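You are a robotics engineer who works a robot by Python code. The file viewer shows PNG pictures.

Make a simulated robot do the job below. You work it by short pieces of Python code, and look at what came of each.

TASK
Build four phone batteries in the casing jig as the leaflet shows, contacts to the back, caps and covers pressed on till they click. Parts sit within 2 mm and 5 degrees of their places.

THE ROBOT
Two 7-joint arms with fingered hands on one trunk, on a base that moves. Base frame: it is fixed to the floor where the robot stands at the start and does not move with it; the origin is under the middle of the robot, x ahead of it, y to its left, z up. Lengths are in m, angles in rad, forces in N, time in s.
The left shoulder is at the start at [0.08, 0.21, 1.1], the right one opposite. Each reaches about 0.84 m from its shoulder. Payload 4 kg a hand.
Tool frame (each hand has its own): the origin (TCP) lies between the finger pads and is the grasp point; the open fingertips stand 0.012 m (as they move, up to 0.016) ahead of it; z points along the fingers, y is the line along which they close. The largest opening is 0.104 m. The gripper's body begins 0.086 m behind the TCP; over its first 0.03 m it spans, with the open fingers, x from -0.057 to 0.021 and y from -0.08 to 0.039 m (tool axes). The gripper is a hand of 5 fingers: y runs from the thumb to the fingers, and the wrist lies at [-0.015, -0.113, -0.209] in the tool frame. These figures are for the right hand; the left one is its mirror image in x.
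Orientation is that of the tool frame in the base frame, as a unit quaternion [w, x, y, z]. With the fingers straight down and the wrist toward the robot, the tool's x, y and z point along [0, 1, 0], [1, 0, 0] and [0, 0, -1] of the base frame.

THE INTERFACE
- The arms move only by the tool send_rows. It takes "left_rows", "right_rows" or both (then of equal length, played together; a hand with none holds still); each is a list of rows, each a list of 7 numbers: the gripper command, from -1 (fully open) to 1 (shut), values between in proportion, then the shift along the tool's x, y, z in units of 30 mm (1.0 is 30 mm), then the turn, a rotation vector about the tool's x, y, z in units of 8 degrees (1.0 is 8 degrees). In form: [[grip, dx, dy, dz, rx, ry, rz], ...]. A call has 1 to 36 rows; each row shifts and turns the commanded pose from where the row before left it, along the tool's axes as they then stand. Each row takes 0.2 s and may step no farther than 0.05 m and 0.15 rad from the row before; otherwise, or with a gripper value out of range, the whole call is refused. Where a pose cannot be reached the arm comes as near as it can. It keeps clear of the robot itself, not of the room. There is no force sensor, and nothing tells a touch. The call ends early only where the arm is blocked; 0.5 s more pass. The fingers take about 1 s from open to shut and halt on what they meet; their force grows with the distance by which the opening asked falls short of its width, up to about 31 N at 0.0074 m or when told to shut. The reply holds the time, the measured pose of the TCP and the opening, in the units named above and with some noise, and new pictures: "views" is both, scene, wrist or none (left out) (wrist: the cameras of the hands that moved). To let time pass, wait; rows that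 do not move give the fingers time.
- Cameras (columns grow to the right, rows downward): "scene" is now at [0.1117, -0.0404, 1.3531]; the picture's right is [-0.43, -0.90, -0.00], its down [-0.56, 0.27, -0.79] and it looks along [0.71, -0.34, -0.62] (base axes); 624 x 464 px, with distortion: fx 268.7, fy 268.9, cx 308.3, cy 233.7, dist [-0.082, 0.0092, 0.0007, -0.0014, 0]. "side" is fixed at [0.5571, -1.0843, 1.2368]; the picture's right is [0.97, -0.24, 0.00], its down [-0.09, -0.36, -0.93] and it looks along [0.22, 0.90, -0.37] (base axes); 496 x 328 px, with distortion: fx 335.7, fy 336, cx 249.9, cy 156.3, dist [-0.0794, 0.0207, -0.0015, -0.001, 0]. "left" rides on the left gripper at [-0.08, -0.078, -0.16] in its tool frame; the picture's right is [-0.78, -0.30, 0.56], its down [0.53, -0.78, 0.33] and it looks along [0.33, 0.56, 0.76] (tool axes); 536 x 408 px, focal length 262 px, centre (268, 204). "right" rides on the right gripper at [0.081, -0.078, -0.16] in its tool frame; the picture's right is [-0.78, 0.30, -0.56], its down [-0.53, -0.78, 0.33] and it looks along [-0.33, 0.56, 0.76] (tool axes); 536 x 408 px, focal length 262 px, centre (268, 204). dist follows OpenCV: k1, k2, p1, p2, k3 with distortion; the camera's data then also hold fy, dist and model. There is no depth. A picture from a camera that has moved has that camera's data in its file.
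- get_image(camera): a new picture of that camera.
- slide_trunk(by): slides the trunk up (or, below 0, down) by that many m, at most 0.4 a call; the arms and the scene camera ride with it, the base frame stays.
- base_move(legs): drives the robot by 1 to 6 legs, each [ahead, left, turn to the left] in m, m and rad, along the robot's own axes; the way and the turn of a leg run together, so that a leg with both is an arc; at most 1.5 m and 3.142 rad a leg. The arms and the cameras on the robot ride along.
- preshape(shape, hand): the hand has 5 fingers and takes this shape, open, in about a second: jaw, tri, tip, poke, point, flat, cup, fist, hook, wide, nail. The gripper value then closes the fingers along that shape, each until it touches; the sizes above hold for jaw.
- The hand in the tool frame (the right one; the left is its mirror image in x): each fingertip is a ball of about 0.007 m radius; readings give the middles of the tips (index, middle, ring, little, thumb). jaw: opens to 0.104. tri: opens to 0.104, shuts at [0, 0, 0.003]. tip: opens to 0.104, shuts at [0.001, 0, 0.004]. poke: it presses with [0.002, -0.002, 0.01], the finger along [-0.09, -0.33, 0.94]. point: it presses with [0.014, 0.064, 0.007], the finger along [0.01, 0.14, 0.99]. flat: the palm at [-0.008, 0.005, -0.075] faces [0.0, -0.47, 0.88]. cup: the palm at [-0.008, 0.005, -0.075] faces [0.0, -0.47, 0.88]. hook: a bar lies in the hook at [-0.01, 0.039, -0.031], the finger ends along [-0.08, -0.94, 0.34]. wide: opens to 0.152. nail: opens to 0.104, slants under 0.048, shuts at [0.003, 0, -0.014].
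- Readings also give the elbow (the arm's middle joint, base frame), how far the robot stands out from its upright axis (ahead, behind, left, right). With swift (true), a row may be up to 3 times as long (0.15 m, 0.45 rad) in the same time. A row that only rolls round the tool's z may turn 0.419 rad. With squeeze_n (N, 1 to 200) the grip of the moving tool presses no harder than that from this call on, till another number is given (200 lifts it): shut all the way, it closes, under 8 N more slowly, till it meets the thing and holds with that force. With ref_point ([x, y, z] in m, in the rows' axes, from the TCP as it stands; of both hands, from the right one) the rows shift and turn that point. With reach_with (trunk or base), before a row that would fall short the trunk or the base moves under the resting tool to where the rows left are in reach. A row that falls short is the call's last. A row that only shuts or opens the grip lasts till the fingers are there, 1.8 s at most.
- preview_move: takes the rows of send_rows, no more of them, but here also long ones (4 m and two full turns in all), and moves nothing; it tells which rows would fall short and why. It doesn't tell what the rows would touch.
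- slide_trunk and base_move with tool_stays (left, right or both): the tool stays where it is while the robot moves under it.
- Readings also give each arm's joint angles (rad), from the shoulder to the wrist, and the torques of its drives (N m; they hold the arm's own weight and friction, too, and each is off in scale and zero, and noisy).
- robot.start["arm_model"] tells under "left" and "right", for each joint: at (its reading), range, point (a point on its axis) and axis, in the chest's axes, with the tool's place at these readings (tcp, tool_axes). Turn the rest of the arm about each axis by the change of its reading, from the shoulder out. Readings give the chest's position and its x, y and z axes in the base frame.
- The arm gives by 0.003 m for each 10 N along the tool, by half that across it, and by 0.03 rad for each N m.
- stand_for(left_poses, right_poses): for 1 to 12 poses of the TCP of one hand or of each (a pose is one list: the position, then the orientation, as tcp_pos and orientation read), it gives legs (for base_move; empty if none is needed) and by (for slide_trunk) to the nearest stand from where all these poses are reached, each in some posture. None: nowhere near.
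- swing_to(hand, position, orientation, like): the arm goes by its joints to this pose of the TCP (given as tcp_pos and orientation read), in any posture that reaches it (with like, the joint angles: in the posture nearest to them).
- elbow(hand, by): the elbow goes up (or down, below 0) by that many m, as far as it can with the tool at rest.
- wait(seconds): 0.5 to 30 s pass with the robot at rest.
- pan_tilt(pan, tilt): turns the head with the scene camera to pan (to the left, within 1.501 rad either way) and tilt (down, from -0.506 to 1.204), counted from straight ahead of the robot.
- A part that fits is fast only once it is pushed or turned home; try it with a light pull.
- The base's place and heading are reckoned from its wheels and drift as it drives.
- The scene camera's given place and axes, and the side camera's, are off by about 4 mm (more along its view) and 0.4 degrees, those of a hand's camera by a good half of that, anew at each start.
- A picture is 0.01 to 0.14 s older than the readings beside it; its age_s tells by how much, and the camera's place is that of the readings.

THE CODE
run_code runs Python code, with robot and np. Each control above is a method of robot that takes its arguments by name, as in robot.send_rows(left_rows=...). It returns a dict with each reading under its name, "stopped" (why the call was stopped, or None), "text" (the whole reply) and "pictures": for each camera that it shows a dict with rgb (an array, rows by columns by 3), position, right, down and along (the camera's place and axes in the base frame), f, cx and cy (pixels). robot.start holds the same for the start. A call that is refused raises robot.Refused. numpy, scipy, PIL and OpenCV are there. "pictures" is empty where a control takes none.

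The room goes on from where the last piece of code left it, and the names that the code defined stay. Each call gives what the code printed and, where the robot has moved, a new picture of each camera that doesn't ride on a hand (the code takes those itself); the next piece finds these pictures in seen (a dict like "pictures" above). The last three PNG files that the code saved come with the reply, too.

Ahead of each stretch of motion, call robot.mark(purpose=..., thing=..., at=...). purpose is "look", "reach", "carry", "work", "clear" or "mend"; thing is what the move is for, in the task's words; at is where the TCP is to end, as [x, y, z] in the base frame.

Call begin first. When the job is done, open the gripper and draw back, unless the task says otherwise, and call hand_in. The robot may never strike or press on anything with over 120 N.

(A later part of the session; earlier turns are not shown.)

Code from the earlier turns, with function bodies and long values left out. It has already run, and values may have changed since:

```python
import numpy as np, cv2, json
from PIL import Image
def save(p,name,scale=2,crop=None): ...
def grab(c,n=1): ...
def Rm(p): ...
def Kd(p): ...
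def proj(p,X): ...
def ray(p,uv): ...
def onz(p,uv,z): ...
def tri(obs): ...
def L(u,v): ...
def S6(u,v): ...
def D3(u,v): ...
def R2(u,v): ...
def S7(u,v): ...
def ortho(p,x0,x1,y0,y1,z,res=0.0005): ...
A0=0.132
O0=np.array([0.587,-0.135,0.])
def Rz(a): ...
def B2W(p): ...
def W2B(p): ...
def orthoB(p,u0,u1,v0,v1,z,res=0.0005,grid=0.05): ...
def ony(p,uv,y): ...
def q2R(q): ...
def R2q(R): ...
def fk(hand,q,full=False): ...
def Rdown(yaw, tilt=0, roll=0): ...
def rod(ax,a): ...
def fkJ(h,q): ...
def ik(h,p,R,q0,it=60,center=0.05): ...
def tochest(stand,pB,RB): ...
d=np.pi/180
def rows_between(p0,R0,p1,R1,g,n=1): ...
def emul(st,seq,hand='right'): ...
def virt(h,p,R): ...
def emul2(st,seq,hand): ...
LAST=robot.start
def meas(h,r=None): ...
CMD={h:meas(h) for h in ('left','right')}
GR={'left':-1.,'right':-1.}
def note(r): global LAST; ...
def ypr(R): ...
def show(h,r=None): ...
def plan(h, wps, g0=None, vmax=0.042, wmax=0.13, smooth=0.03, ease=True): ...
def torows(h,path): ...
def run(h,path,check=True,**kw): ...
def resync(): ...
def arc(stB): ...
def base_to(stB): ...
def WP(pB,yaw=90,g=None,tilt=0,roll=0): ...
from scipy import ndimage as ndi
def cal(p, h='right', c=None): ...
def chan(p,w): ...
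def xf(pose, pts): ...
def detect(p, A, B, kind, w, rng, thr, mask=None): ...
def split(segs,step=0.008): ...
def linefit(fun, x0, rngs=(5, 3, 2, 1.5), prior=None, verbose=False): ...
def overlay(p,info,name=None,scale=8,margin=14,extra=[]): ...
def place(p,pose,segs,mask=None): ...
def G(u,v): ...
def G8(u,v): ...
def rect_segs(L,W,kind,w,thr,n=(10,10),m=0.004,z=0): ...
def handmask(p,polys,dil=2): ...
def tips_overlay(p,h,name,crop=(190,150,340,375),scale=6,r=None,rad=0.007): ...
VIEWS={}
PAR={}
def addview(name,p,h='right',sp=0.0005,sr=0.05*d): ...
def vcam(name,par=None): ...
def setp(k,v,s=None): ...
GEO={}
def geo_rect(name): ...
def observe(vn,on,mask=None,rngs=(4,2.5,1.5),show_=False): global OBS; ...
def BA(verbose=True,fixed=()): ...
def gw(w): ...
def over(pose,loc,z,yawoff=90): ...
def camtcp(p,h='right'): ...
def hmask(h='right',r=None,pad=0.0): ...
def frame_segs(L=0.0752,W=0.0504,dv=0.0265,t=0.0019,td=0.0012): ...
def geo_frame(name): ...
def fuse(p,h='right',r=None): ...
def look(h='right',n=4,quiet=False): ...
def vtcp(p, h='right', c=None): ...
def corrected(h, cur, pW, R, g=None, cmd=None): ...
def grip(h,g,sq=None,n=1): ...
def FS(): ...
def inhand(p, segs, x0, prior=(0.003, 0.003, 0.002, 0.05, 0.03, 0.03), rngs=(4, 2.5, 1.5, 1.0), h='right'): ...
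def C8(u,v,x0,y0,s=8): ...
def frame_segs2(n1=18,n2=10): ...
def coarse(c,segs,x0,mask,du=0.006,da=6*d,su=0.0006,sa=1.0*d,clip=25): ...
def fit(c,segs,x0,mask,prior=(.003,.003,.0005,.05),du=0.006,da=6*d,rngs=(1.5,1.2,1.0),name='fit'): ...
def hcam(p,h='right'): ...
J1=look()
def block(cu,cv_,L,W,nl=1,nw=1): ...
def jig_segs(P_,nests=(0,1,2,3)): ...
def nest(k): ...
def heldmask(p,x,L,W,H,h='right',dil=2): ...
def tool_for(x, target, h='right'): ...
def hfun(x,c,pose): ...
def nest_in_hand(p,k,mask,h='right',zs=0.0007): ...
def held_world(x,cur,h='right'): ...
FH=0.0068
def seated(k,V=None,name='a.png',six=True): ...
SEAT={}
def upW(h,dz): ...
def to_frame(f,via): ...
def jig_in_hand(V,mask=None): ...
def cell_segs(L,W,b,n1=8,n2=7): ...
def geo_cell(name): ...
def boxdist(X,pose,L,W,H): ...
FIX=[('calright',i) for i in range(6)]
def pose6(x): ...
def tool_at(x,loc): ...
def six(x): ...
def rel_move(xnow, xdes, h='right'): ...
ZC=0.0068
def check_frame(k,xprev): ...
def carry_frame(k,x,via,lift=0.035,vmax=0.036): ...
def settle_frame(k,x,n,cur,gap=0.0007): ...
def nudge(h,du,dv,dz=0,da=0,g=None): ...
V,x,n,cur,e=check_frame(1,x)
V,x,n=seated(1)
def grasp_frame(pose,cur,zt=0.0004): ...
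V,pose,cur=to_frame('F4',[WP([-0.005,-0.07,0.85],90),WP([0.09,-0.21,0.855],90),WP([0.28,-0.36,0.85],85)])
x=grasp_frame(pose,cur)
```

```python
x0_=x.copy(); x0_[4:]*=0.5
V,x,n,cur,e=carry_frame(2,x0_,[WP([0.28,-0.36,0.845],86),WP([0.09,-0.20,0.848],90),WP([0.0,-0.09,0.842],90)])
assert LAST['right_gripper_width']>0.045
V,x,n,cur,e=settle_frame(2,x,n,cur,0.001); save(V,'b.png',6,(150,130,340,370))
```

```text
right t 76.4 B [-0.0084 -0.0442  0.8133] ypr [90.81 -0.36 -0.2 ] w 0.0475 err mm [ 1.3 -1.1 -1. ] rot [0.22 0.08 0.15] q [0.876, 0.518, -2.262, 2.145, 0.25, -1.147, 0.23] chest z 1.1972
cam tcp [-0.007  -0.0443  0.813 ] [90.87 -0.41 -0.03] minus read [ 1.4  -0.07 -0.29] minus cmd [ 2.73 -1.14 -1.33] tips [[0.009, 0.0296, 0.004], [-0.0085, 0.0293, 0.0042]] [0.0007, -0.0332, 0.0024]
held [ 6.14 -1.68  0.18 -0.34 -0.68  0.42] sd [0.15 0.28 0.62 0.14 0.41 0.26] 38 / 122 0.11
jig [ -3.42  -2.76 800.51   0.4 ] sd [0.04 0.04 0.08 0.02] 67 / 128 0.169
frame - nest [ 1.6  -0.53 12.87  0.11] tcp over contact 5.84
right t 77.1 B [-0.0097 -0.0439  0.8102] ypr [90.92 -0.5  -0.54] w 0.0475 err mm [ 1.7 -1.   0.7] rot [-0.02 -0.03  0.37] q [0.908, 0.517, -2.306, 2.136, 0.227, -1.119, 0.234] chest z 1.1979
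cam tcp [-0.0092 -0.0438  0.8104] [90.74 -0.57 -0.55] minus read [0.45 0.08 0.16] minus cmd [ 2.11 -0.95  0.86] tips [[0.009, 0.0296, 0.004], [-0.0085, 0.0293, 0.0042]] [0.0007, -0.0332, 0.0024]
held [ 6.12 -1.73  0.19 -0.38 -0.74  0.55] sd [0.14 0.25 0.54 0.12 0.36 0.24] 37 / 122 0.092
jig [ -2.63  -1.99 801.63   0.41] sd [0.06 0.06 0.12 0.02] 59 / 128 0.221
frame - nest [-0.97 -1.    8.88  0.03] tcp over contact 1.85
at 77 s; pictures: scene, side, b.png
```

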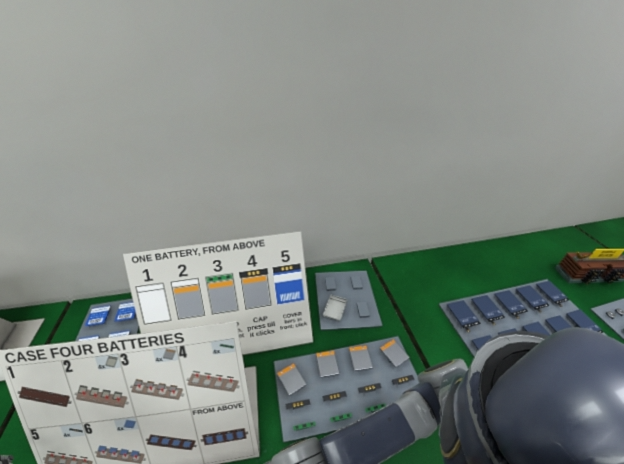

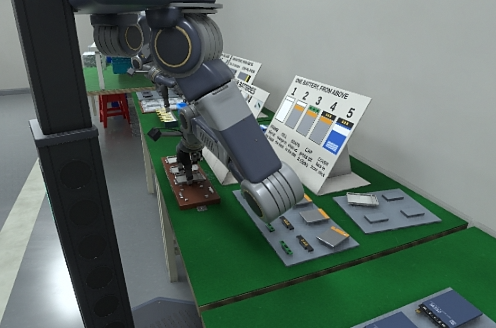

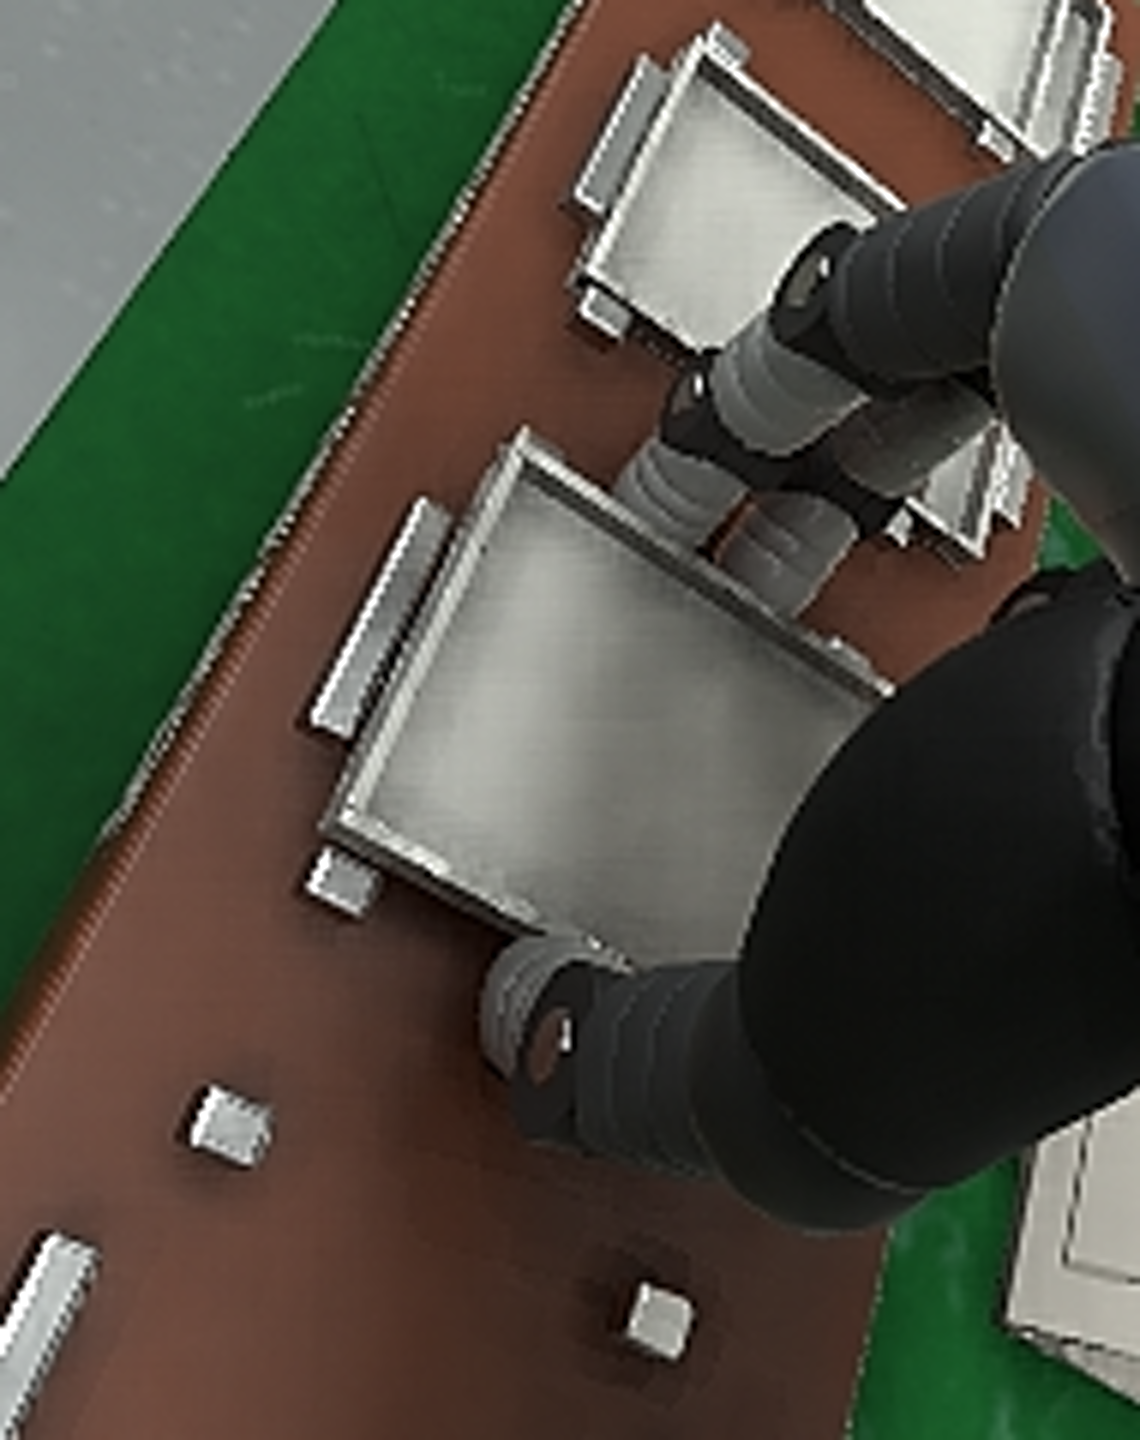

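```python
def finish_frame(k,x,n,cur,e):
    for it in range(4):
        if abs(e[0])<0.00065 and abs(e[1])+abs(e[3])*0.03<0.0008: break
        over_=cur[0][2]-n[2]-ZC
        nudge('right',-e[0],-e[1],min(0,0.0012-over_),-e[3] if abs(e[3])>0.5*d else 0)
        V,x,n,cur,e=check_frame(k,x)
    else: raise RuntimeError('not centred')
    robot.mark(purpose='clear',thing='frame in nest %d'%(k+1),at=(CMD['right'][0]+[0,0,0.03]).tolist())
    grip('right',gw(0.060))
    V,x,n=seated(k); SEAT['F',k]=x[:4]-n
finish_frame(2,x,n,cur,e)
print('base corners',[(Rz(-LAST['robot x, y, heading'][2])@(q-[LAST['robot x, y, heading'][0],LAST['robot x, y, heading'][1],0])).round(3).tolist() for q in onz(cal(J1),[G(65,477),G(292,537),G(328,585)],0.26)])
```

```text
right t 77.6 B [-0.009  -0.0431  0.8088] ypr [90.92 -0.5  -0.54] w 0.0475 err mm [ 1.4 -1.2 -0.1] rot [-0.02 -0.03  0.37] q [0.904, 0.515, -2.302, 2.131, 0.23, -1.117, 0.23] chest z 1.1978
cam tcp [-0.0094 -0.0429  0.8085] [90.87 -0.39 -0.43] minus read [-0.49  0.18 -0.25] minus cmd [ 0.91 -1.04 -0.31] tips [[0.009, 0.0296, 0.004], [-0.0085, 0.0293, 0.0042]] [0.0007, -0.0332, 0.0024]
held [ 6.09 -1.74  0.29 -0.34 -0.75  0.49] sd [0.14 0.25 0.54 0.12 0.36 0.24] 37 / 122 0.084
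jig [ -3.01  -2.35 801.37   0.45] sd [0.04 0.05 0.09 0.02] 57 / 128 0.164
frame - nest [-0.4   0.22  7.63  0.11] tcp over contact 0.5
right t 79.1 B [-0.009  -0.0431  0.8088] ypr [90.92 -0.5  -0.54] w 0.0595 err mm [ 1.4 -1.2 -0.1] rot [-0.02 -0.03  0.37] q [0.904, 0.515, -2.302, 2.131, 0.23, -1.117, 0.23] chest z 1.1978
cam tcp [-0.0094 -0.0429  0.8086] [90.87 -0.41 -0.43] minus read [-0.46  0.17 -0.24] minus cmd [ 0.94 -1.05 -0.3 ] tips [[0.0101, 0.0377, 0.0041], [-0.0085, 0.0377, 0.0039]] [-0.0005, -0.0375, 0.0024]
frame [ -3.21 -45.29 802.58   0.21] sd [0.03 0.06 0.11 0.05] 59 / 122 0.072
frame6 [ -3.33 -45.54 803.15   0.09  -0.38  -0.21] sd [0.21 0.4  0.92 0.18 0.61 0.33] 59 / 122 0.077
jig [ -3.    -2.35 801.4    0.46] sd [0.04 0.05 0.09 0.02] 59 / 128 0.179
frame - nest [-0.67 -0.65  1.75 -0.37]
base corners [[-0.096, 0.237, 0.26], [0.091, 0.238, 0.26], [0.138, 0.198, 0.26]]
at 79 s; pictures: scene, side, a.png
```

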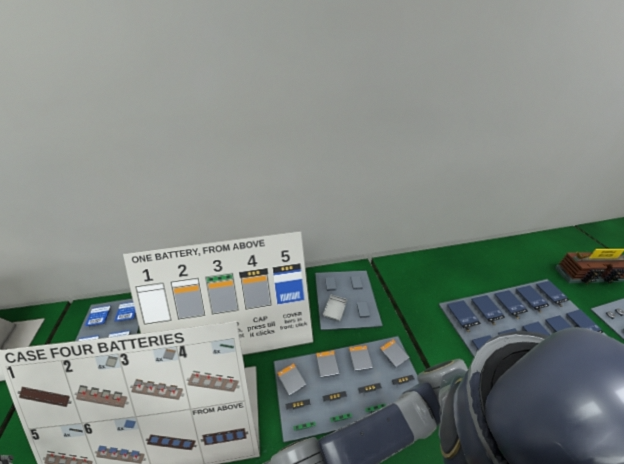

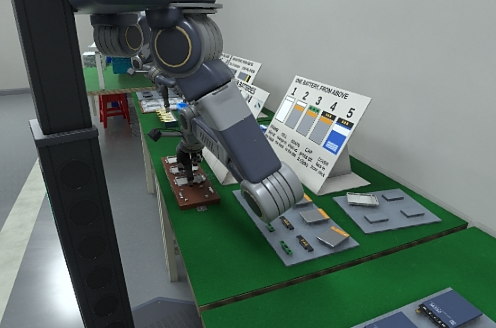

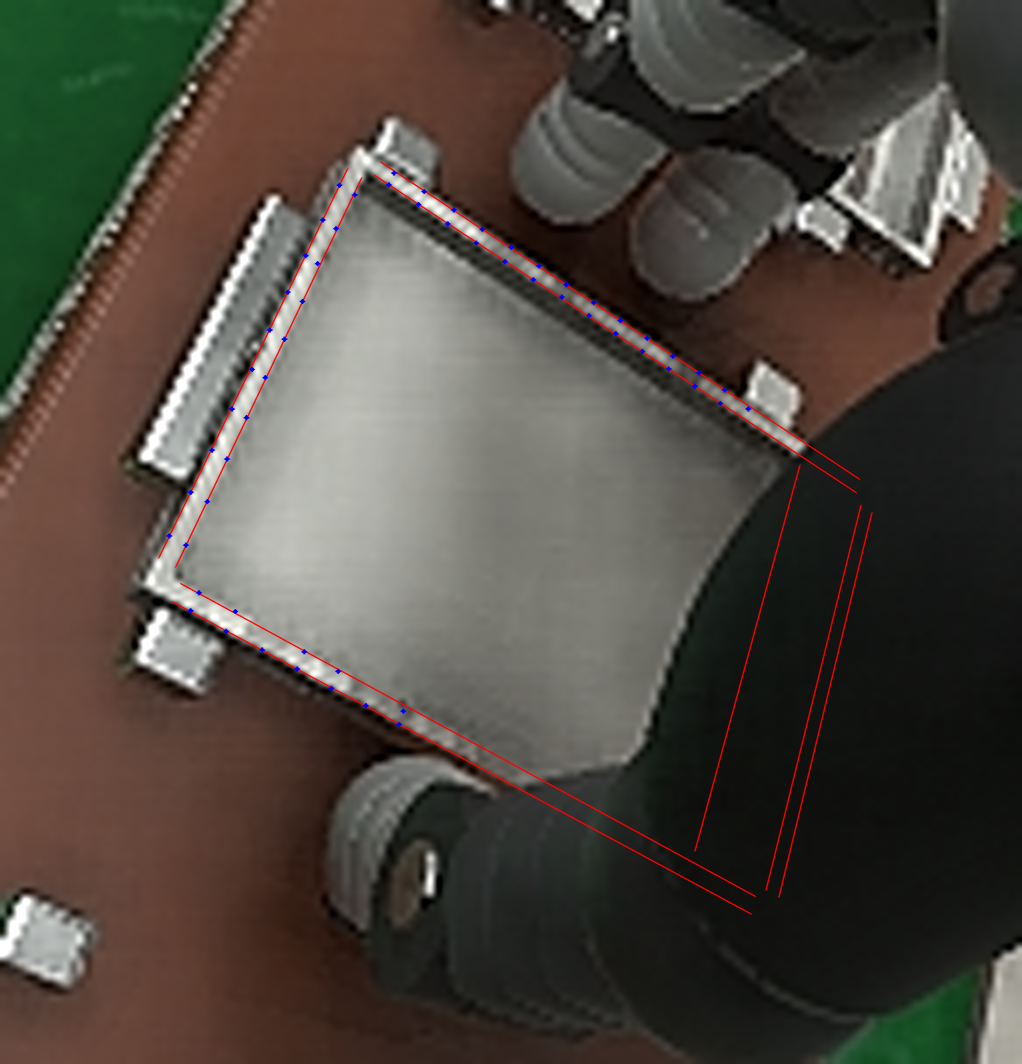

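```python
V,pose,cur=to_frame('F3',[WP([0.01,-0.10,0.85],90),WP([0.09,-0.21,0.855],86),WP([0.28,-0.325,0.85],66)])
x=grasp_frame(pose,cur)
```

```text
right t 82.8 B [ 0.3975 -0.3217  0.8259] ypr [58.31 -0.02  0.11] w 0.0614 err mm [ 0.9 -2.9 -0.1] rot [-0.11  0.04  0.21] q [1.18, 1.408, -1.979, 1.401, 1.974, -0.616, -0.822] chest z 1.1993
cam tcp [ 0.3974 -0.3206  0.8262] [58.44  0.01  0.11] minus read [-0.14  1.08  0.34] minus cmd [ 0.74 -1.83  0.24] tips [[0.0092, 0.0378, 0.0035], [-0.0078, 0.0385, 0.0041]] [0.0004, -0.0387, 0.0035]
F3 [ 399.71 -322.74  799.51  -31.85] sd [0.07 0.04 0.14 0.07] 34 / 57 0.076
right t 83.8 B [ 0.3973 -0.3181  0.7991] ypr [57.84  0.09  0.14] w 0.0614 err mm [ 2.1 -1.2 -0.4] rot [-0.17  0.2  -0.02] q [1.157, 1.361, -2.012, 1.36, 1.969, -0.576, -0.843] chest z 1.1978
cam tcp [ 0.3972 -0.3178  0.7985] [57.86  0.2   0.18] minus read [-0.14  0.24 -0.63] minus cmd [ 1.97 -0.93 -1.07] tips [[0.0093, 0.0377, 0.0045], [-0.0083, 0.0376, 0.0035]] [0.0004, -0.0387, 0.0035]
open [ 4.43 -2.83  1.35  0.29] sd [0.03 0.05 0.1  0.05] 57 / 122 0.079
right t 85.7 B [ 0.3978 -0.3165  0.7994] ypr [57.84  0.09  0.14] w 0.0477 err mm [ 2.6  0.4 -0.1] rot [-0.17  0.2  -0.02] q [1.159, 1.363, -2.014, 1.363, 1.967, -0.574, -0.841] chest z 1.1978
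cam tcp [ 0.3969 -0.3178  0.799 ] [57.87  0.13  0.16] minus read [-0.86 -1.3  -0.41] minus cmd [ 1.76 -0.93 -0.55] tips [[0.0093, 0.0303, 0.0038], [-0.0081, 0.0296, 0.0044]] [-0.0002, -0.0329, 0.0032]
held [ 4.35 -1.63  1.35 -0.4  -0.08  0.32] sd [0.13 0.24 0.53 0.11 0.36 0.24] 39 / 122 0.064
at 86 s; pictures: scene, side, a.png
```

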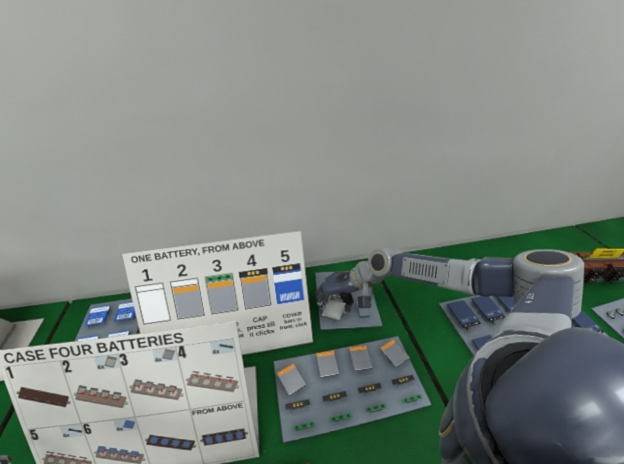

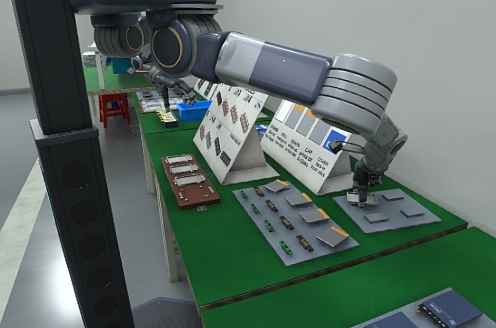

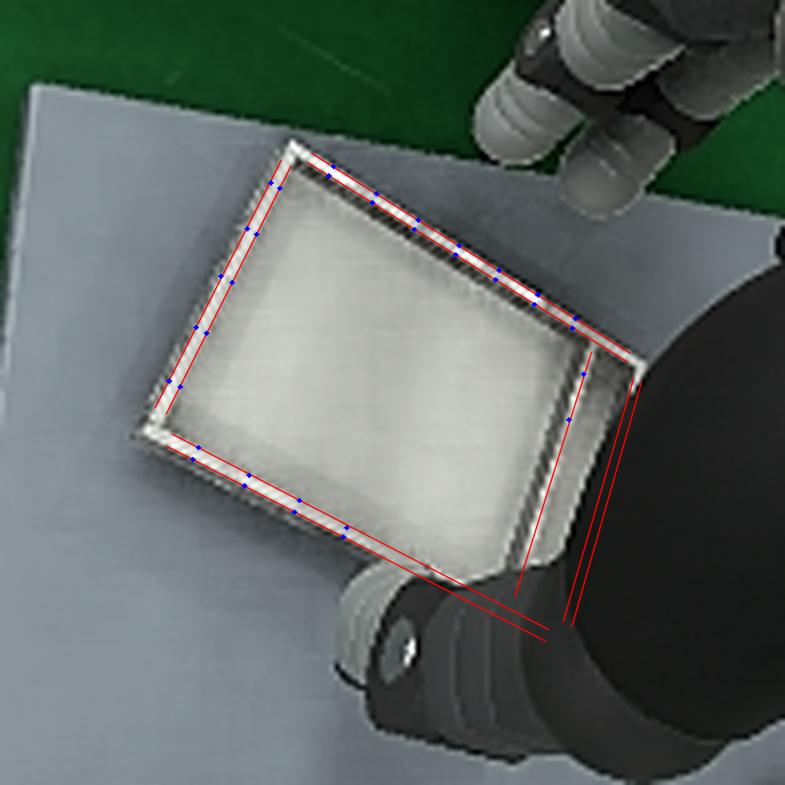

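```python
robot.mark(purpose='carry',thing='frame 4 to the right nest',at=B2W([-0.008,-0.128,0.81]).tolist())
p,R=CMD['right']; run('right',plan('right',[(p+[0,0,0.025],R),(p+[0,0,0.05],Rz(0.12)@R)],vmax=0.025))
def base_to(stB,legs=None):
    old={h:meas(h) for h in CMD}
    r=note(robot.base_move(legs=legs or [arc(stB)]))
    for h in CMD:
        p,R=CMD[h]; p1,R1=meas(h); p0,R0=old[h]; CMD[h]=(p1+R1@R0.T@(p-p0),R1@R0.T@R); show(h)
    x1,y1,t1=r['robot x, y, heading']; print('base B',W2B([x1,y1,0]).round(3),(t1-A0)/d); return r
def rebase(du,dv,da):
    global O0,A0
    On=B2W([du,dv,0]); M=Rz(da)
    for V_ in VIEWS.values():
        q=V_['p']; q['position']=M@(q['position']-O0)+On
        for k in ('right','down','along'): q[k]=M@q[k]
    O0=On; A0+=da
STB=(-0.33,-0.21,15*d)
base_to(STB)
xF=x
V=look(); V['mask']=hmask(pad=-0.0015)
xF,i=fit(hcam(V),frame_segs2(),xF,V['mask'],prior=(.003,.003,.001,.05,.02,.02),du=0.002,da=2*d,name='held')
K7=V; save(V,'a.png',2.5)
```

```text
right t 87.0 B [ 0.3974 -0.3167  0.8492] ypr [64.72  0.15 -0.21] w 0.0471 err mm [ 2.2  0.2 -0.3] rot [ 0.15  0.09 -0.01] q [1.175, 1.431, -1.915, 1.389, 2.04, -0.735, -0.946] chest z 1.1983
left t 89.0 B [-0.122   0.2699  0.9312] ypr [-49.88   0.08 -20.05] w 0.1038 err mm [ 2.5 -1.  -1.9] rot [ 0.03 -0.03 -0.25] q [0.552, 1.77, 2.253, 1.445, -1.738, -1.925, -2.974] chest z 1.1987
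right t 89.0 B [ 0.2403 -0.3723  0.8502] ypr [65.06  0.13 -0.1 ] w 0.0468 err mm [ 2.2  0.2 -0.3] rot [ 0.15  0.09 -0.01] q [1.175, 1.431, -1.915, 1.389, 2.042, -0.733, -0.946] chest z 1.1987
base B [-0.329 -0.209  0.   ] 15.126085791453734
cam tcp [ 0.2409 -0.3731  0.851 ] [65.14  0.01 -0.17] minus read [ 0.56 -0.87  0.82] minus cmd [ 2.75 -0.63  0.48] tips [[0.0093, 0.0303, 0.0038], [-0.0095, 0.03, 0.004]] [-0.0006, -0.0327, 0.003]
held [ 4.99 -1.69  1.26  0.71  0.09 -1.14] sd [0.13 0.24 0.54 0.12 0.37 0.26] 36 / 122 0.062
at 89 s; pictures: scene, side, a.png
```

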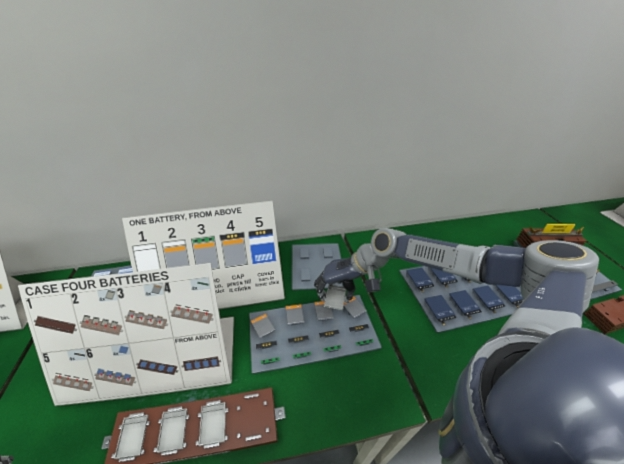

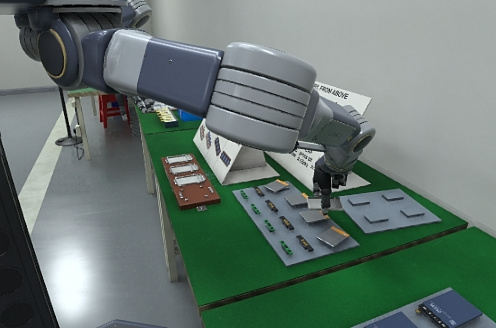

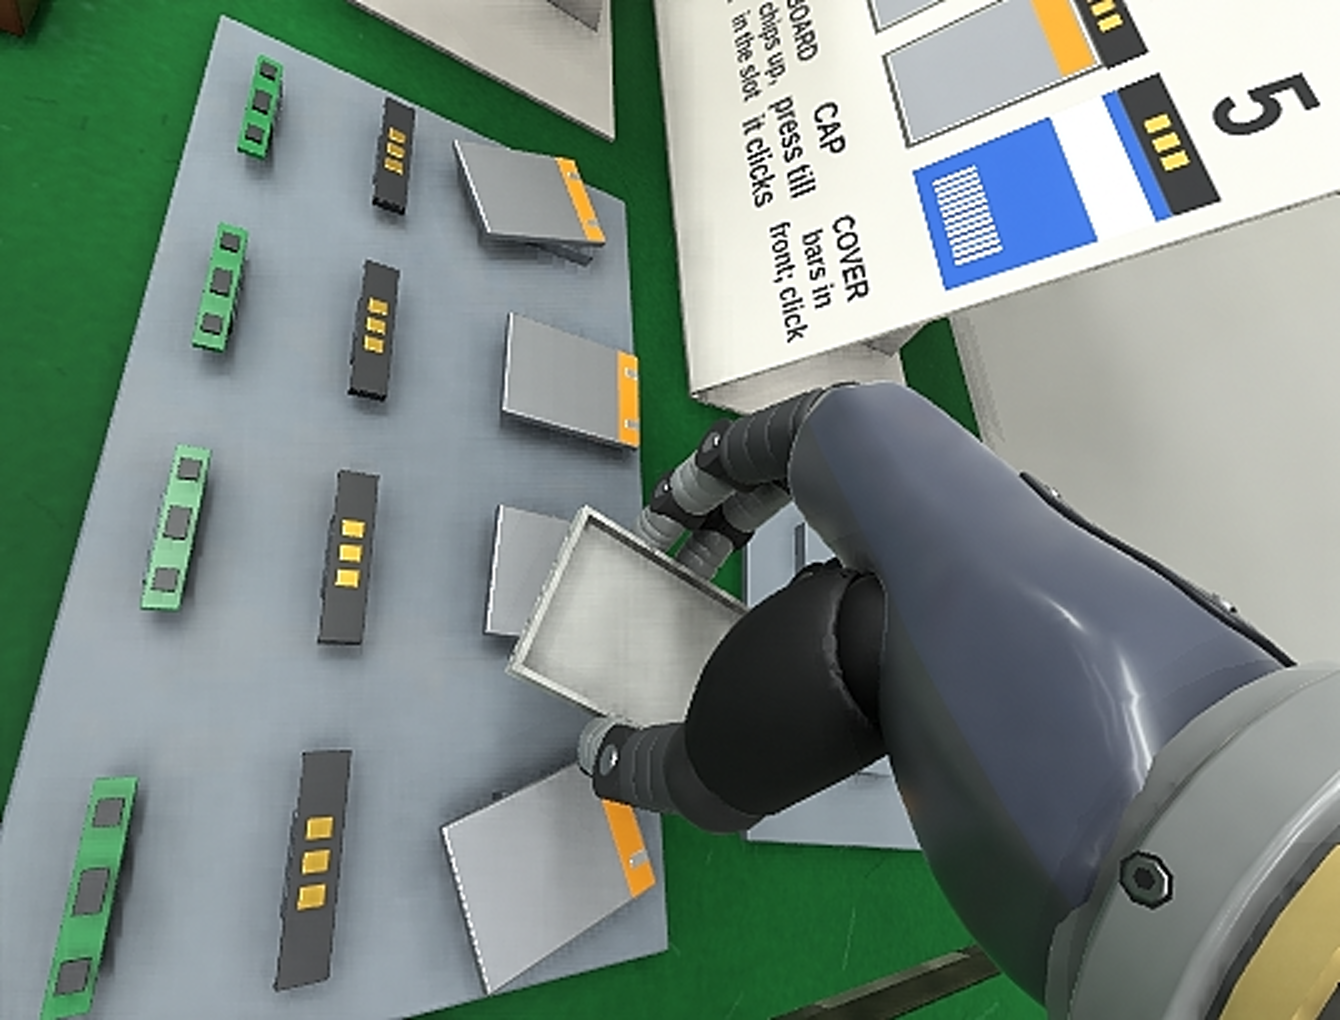

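```python
def register(V,names,mask,h='right',du=0.008):
    c=cal(V,h); segs=[]
    for on in names:
        pose,S=GEO[on](PAR); A=W2B(xf(pose,[s[0] for s in S])); B=W2B(xf(pose,[s[1] for s in S]))
        segs+=[(A[i],B[i])+tuple(s[2:]) for i,s in enumerate(S)]
    cen=np.mean([s[0] for s in segs],0); segs=[(s[0]-cen,s[1]-cen)+tuple(s[2:]) for s in segs]
    x,info=fit(c,segs,np.r_[cen,0],mask,prior=(.01,.01,.001,.05),du=du,da=1*d,rngs=(2.5,1.5,1.2),name='register')
    t=x[:3]-Rz(x[3])@cen; print('shift at the things',((x[:3]-cen)*1e3).round(2),'turn',round(x[3]/d,2)); return t[0],t[1],x[3]
MK7=heldmask(K7,xF,0.077,0.052,0.007)
rb=register(K7,['TC','C1','C2','C4'],MK7); rebase(*rb); print(O0,A0)
GRN=(-0.5,1.,-0.5); NGRAY=(-1/3,-1/3,-1/3); GOLD=(0.5,0.5,-1.)
def board_segs(L,W): return rect_segs(L,W,'+',GRN,4,n=(1,8),m=0.001)
def cap_segs(L,W,gp=0.008,gl=0.006,gw_=0.005):
    S=rect_segs(L,W,'+',NGRAY,4,n=(2,9),m=0.001)
    return S
for k,v in dict(Bz=0.795,BL=0.008,BW=0.047,Kz=0.796,KL=0.0115,KW=0.0545).items(): setp(k,v)
def geo_b(name): return lambda P_:([P_[name,'u'],P_[name,'v'],P_['Bz'],P_[name,'a']],board_segs(P_['BL'],P_['BW']))
def geo_k(name): return lambda P_:([P_[name,'u'],P_[name,'v'],P_['Kz'],P_[name,'a']],cap_segs(P_['KL'],P_['KW']))
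addview('k7',K7)
for on in ('C1','C2','C4','TC'): observe('k7',on,MK7,rngs=(2,1.2,1))
SD=BA(False,FIX)
Image.fromarray(np.vstack([orthoB(vcam(v),0.10,0.185,-0.47,-0.13,0.795,0.00022,0.01) for v in ('k1','k7')])).save('a.png')
save(K7,'b.png',8,(5,160,180,408))
```

```text
register [ 224.85 -288.14  795.36    0.13] sd [0.04 0.04 0.06 0.02] 126 / 157 0.216
shift at the things [1.43 0.49 0.64] turn 0.13
[ 0.58778432 -0.1349049   0.        ] 0.13423377995444627
k7 C1 38 39 0.126 [-0.96 -2.93  3.31  0.2 ]
k7 C2 37 39 0.223 [-0.61 -1.6   3.03  0.23]
k7 C4 26 39 0.099 [-0.19  0.06  1.14  0.  ]
k7 TC 25 40 0.061 [-0.02  0.13  0.5  -0.06]
at 89 s; pictures: a.png, b.png
```

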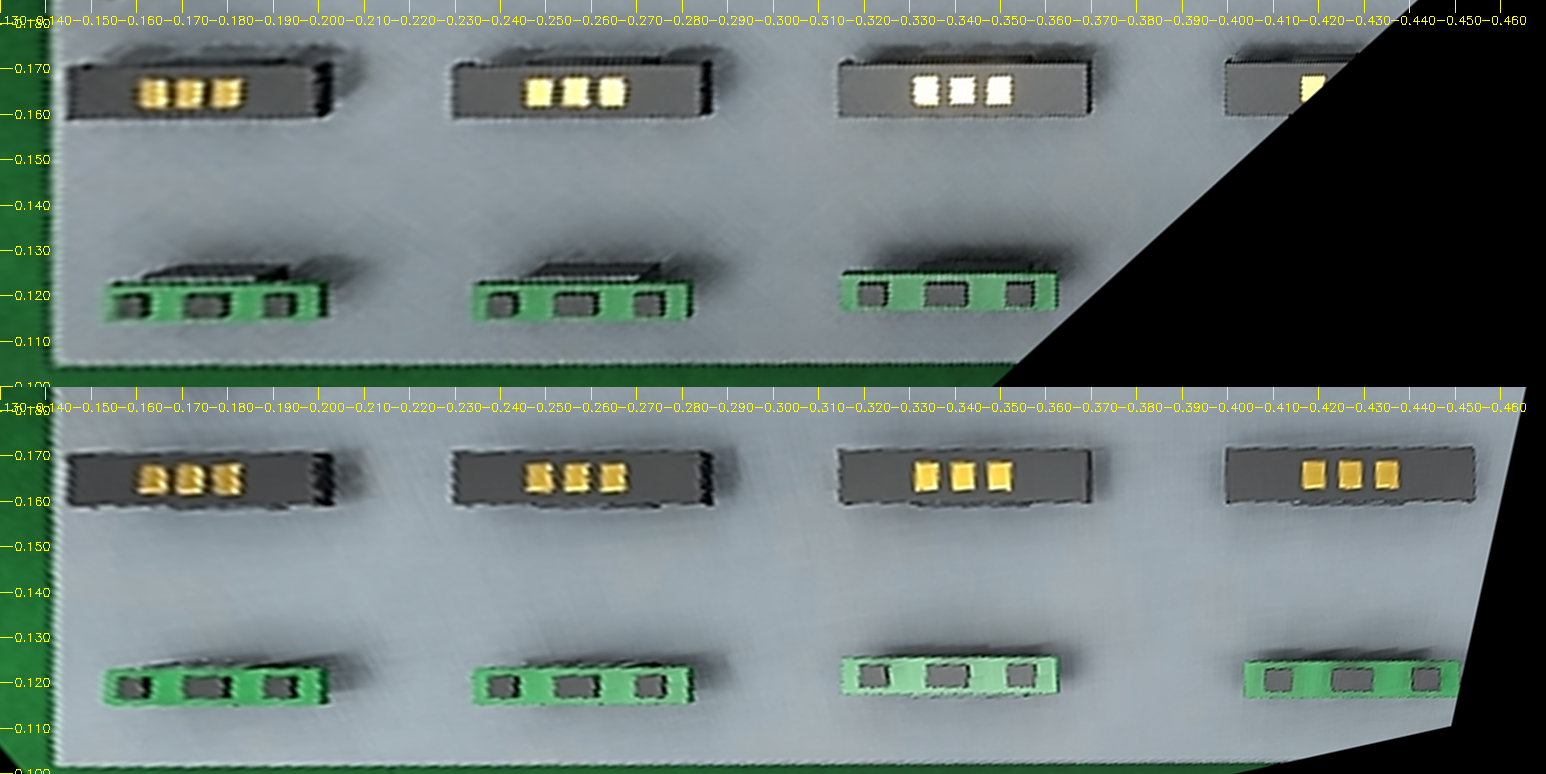

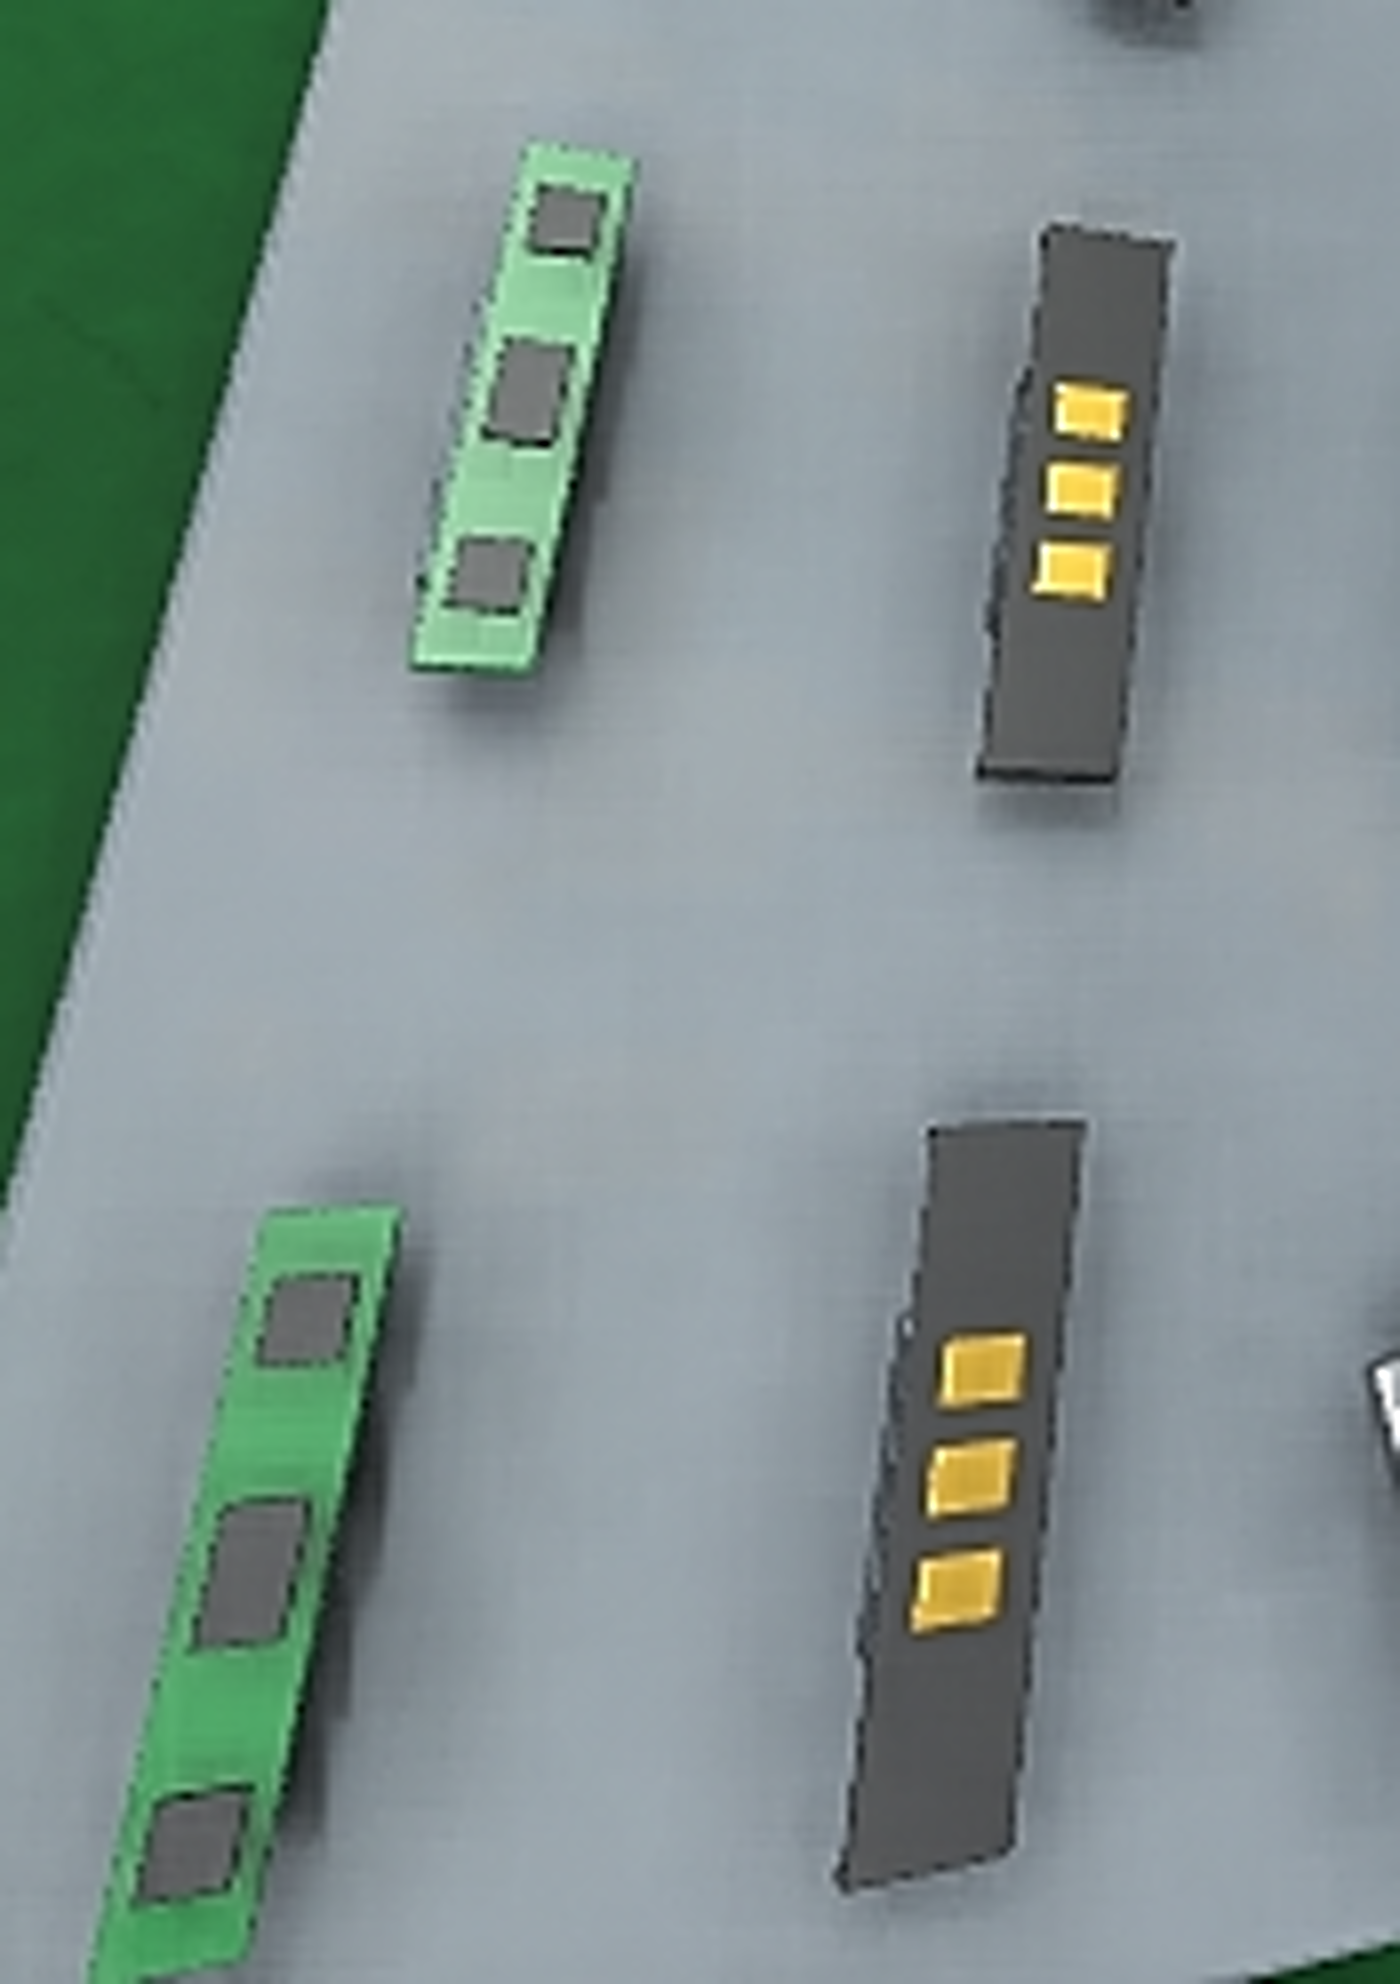

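```python
xF[4:]*=0.7
V,x,n,cur,e=carry_frame(3,xF,[WP([0.09,-0.23,0.848],86)],lift=0)
assert LAST['right_gripper_width']>0.045
V,x,n,cur,e=settle_frame(3,x,n,cur,0.001)
finish_frame(3,x,n,cur,e)
```

```text
right t 92.5 B [-0.0051 -0.1263  0.8148] ypr [89.54  0.89 -0.52] w 0.047 err mm [3.  2.  0.3] rot [ 0.58  0.08 -0.02] q [0.641, 1.332, -2.136, 1.923, 0.951, -0.506, 0.272] chest z 1.1987
cam tcp [-0.0063 -0.1262  0.8157] [89.49  0.97 -0.51] minus read [-1.12  0.19  0.87] minus cmd [1.87 2.23 1.21] tips [[0.0093, 0.0303, 0.0038], [-0.0095, 0.03, 0.004]] [-0.0006, -0.0327, 0.003]
held [ 5.06 -1.37  0.79  0.74  0.09 -1.03] sd [0.13 0.24 0.55 0.12 0.38 0.26] 38 / 122 0.09
jig [ -2.92  -0.7  800.74   0.25] sd [0.1  0.22 0.25 0.04] 77 / 128 0.286
frame - nest [ 1.72  0.61 15.19 -0.01] tcp over contact 7.7
right t 93.4 B [-0.0077 -0.128   0.8078] ypr [89.53  0.84  0.52] w 0.0471 err mm [2.2 1.3 0. ] rot [ 0.15 -0.06 -0.02] q [0.634, 1.312, -2.143, 1.915, 0.929, -0.525, 0.281] chest z 1.1987
cam tcp [-0.008  -0.1296  0.8091] [89.48  0.98  0.54] minus read [-0.34 -1.59  1.31] minus cmd [ 1.83 -0.3   1.35] tips [[0.0093, 0.0303, 0.0038], [-0.0095, 0.03, 0.004]] [0.0, -0.033, 0.003]
held [ 4.56 -1.35  0.51 -0.38  0.14 -1.11] sd [0.18 0.32 0.73 0.16 0.5  0.36] 39 / 122 0.135
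jig [ -2.99  -1.58 800.93   0.31] sd [0.09 0.18 0.2  0.04] 69 / 128 0.279
frame - nest [-0.99 -1.03  7.98 -1.2 ] tcp over contact 0.72
right t 94.0 B [-0.0071 -0.128   0.8092] ypr [90.45  0.96  0.51] w 0.047 err mm [1.8 0.3 1.4] rot [ 0.16  0.06 -0.3 ] q [0.62, 1.33, -2.149, 1.904, 0.962, -0.504, 0.255] chest z 1.1987
cam tcp [-0.0064 -0.1292  0.8092] [90.44  0.95  0.59] minus read [ 0.68 -1.21 -0.01] minus cmd [ 2.47 -0.93  1.43] tips [[0.0093, 0.0303, 0.0038], [-0.0095, 0.03, 0.004]] [-0.0003, -0.0329, 0.0026]
held [ 5.15 -1.29  0.46  0.7   0.06 -1.29] sd [0.17 0.31 0.71 0.17 0.49 0.35] 39 / 122 0.134
jig [ -2.41  -2.15 801.74   0.22] sd [0.09 0.15 0.21 0.04] 71 / 128 0.279
frame - nest [ 0.34 -0.11  7.84  0.92] tcp over contact 0.66
right t 96.1 B [-0.0071 -0.1277  0.8095] ypr [90.45  0.95  0.39] w 0.0608 err mm [1.7 0.6 1.7] rot [ 0.28  0.06 -0.3 ] q [0.621, 1.328, -2.149, 1.906, 0.958, -0.504, 0.255] chest z 1.1987
cam tcp [-0.0082 -0.1285  0.8086] [90.46  0.85  0.39] minus read [-1.02 -0.85 -0.9 ] minus cmd [ 0.71 -0.27  0.84] tips [[0.0094, 0.0365, 0.0037], [-0.0081, 0.0387, 0.0032]] [-0.0002, -0.0376, 0.003]
frame [  -3.34 -132.31  806.04    1.46] sd [0.08 0.14 0.24 0.1 ] 55 / 122 0.157
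frame6 [  -3.21 -130.99  803.5     3.3     0.35    3.55] sd [0.2  0.48 1.17 0.26 0.79 0.56] 59 / 122 0.098
jig [ -3.45  -1.89 801.13   0.27] sd [0.07 0.14 0.17 0.04] 73 / 128 0.257
frame - nest [-0.36 -1.51  2.37  3.04]
at 96 s; pictures: scene, side, a.png
```

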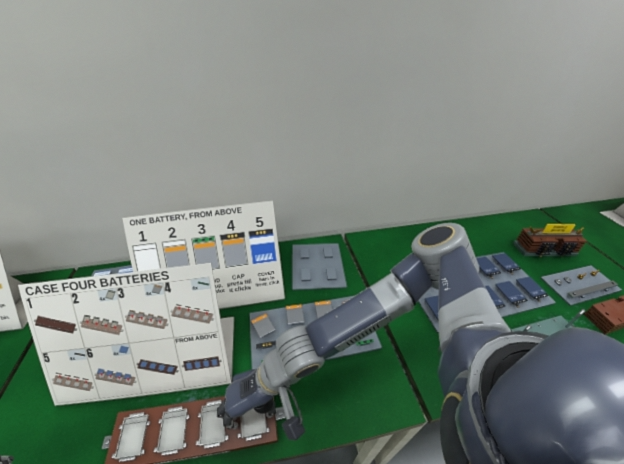

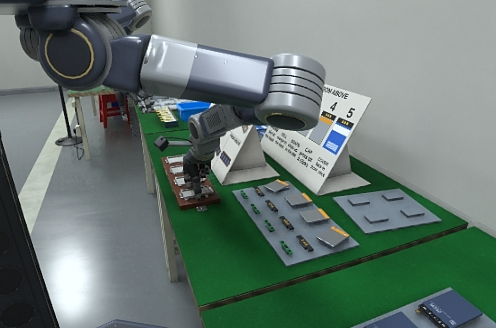

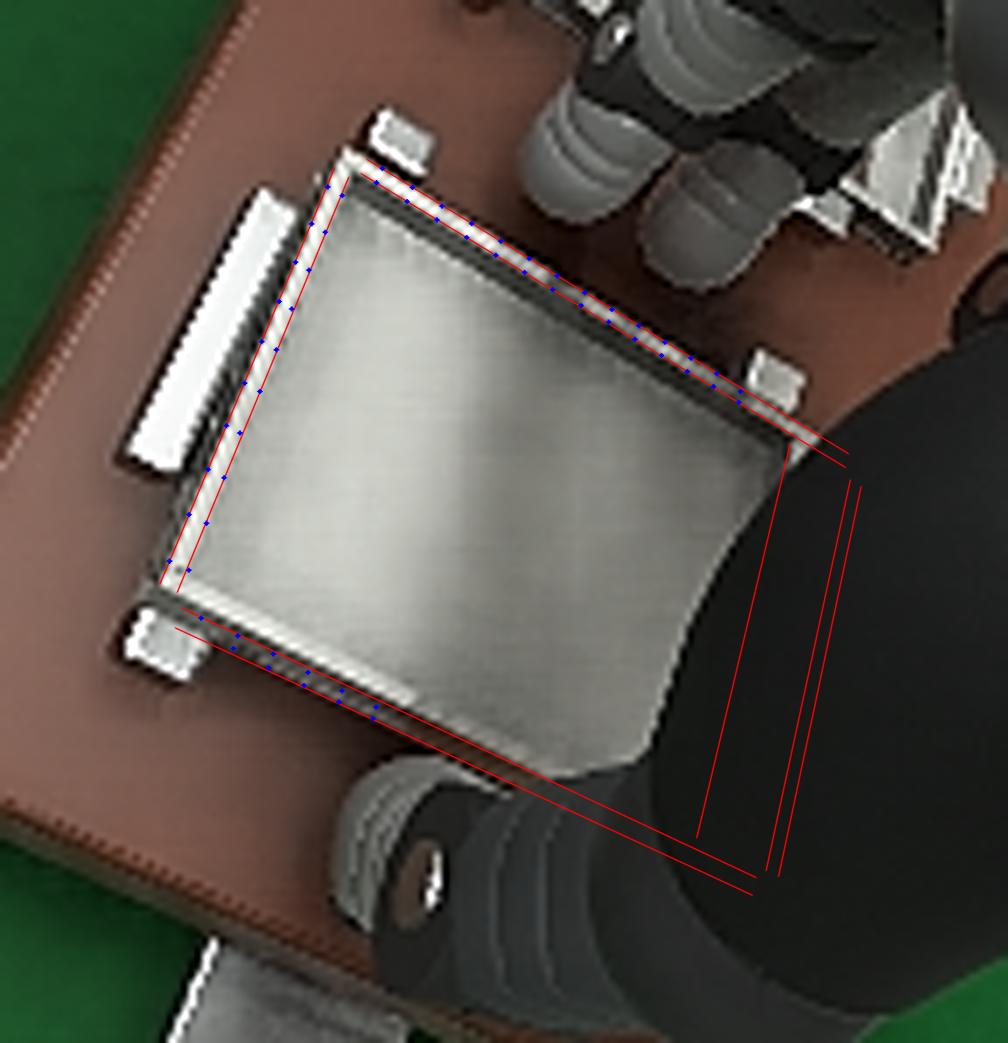

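```python
c=cal(V); mk=ndi.binary_erosion(V['mask'],iterations=1)
x4,i=fit(c,frame_segs2(),[n[0],n[1]-0.001,n[2]+0.004,n[3]+0.015,-5*d,0],mk,prior=(.003,.003,.002,.05,.08,.05),du=0.002,da=2*d,name='tilted')
overlay(V,i,'a.png',scale=7,margin=22); print(((x4[:4]-n)*[1e3,1e3,1e3,1/d]).round(2))
print('bottom corners rel. nest',((W2B(xf(x4,[[a*.0384,b*.0259,-FH] for a,b in((-1,1),(1,1),(1,-1),(-1,-1))]))-n[:3])@Rz(n[3])*1e3).round(2))
sd=grab('side',8); save(sd,'b.png',14,(155,150,235,220))
L2=grab('left',4); save(L2,'c.png',2)
```

```text
tilted [  -2.02 -131.27  804.45   -1.48   -3.17   -0.94] sd [0.25 0.45 1.1  0.18 0.69 0.32] 38 / 122 0.098
[ 0.28 -2.1   3.52 -1.79]
bottom corners rel. nest [[-37.18  24.55  -5.38]
 [ 39.58  22.19  -4.  ]
 [ 37.94 -29.5   -1.17]
 [-38.81 -27.15  -2.54]]
at 96 s; pictures: a.png, b.png, c.png
```

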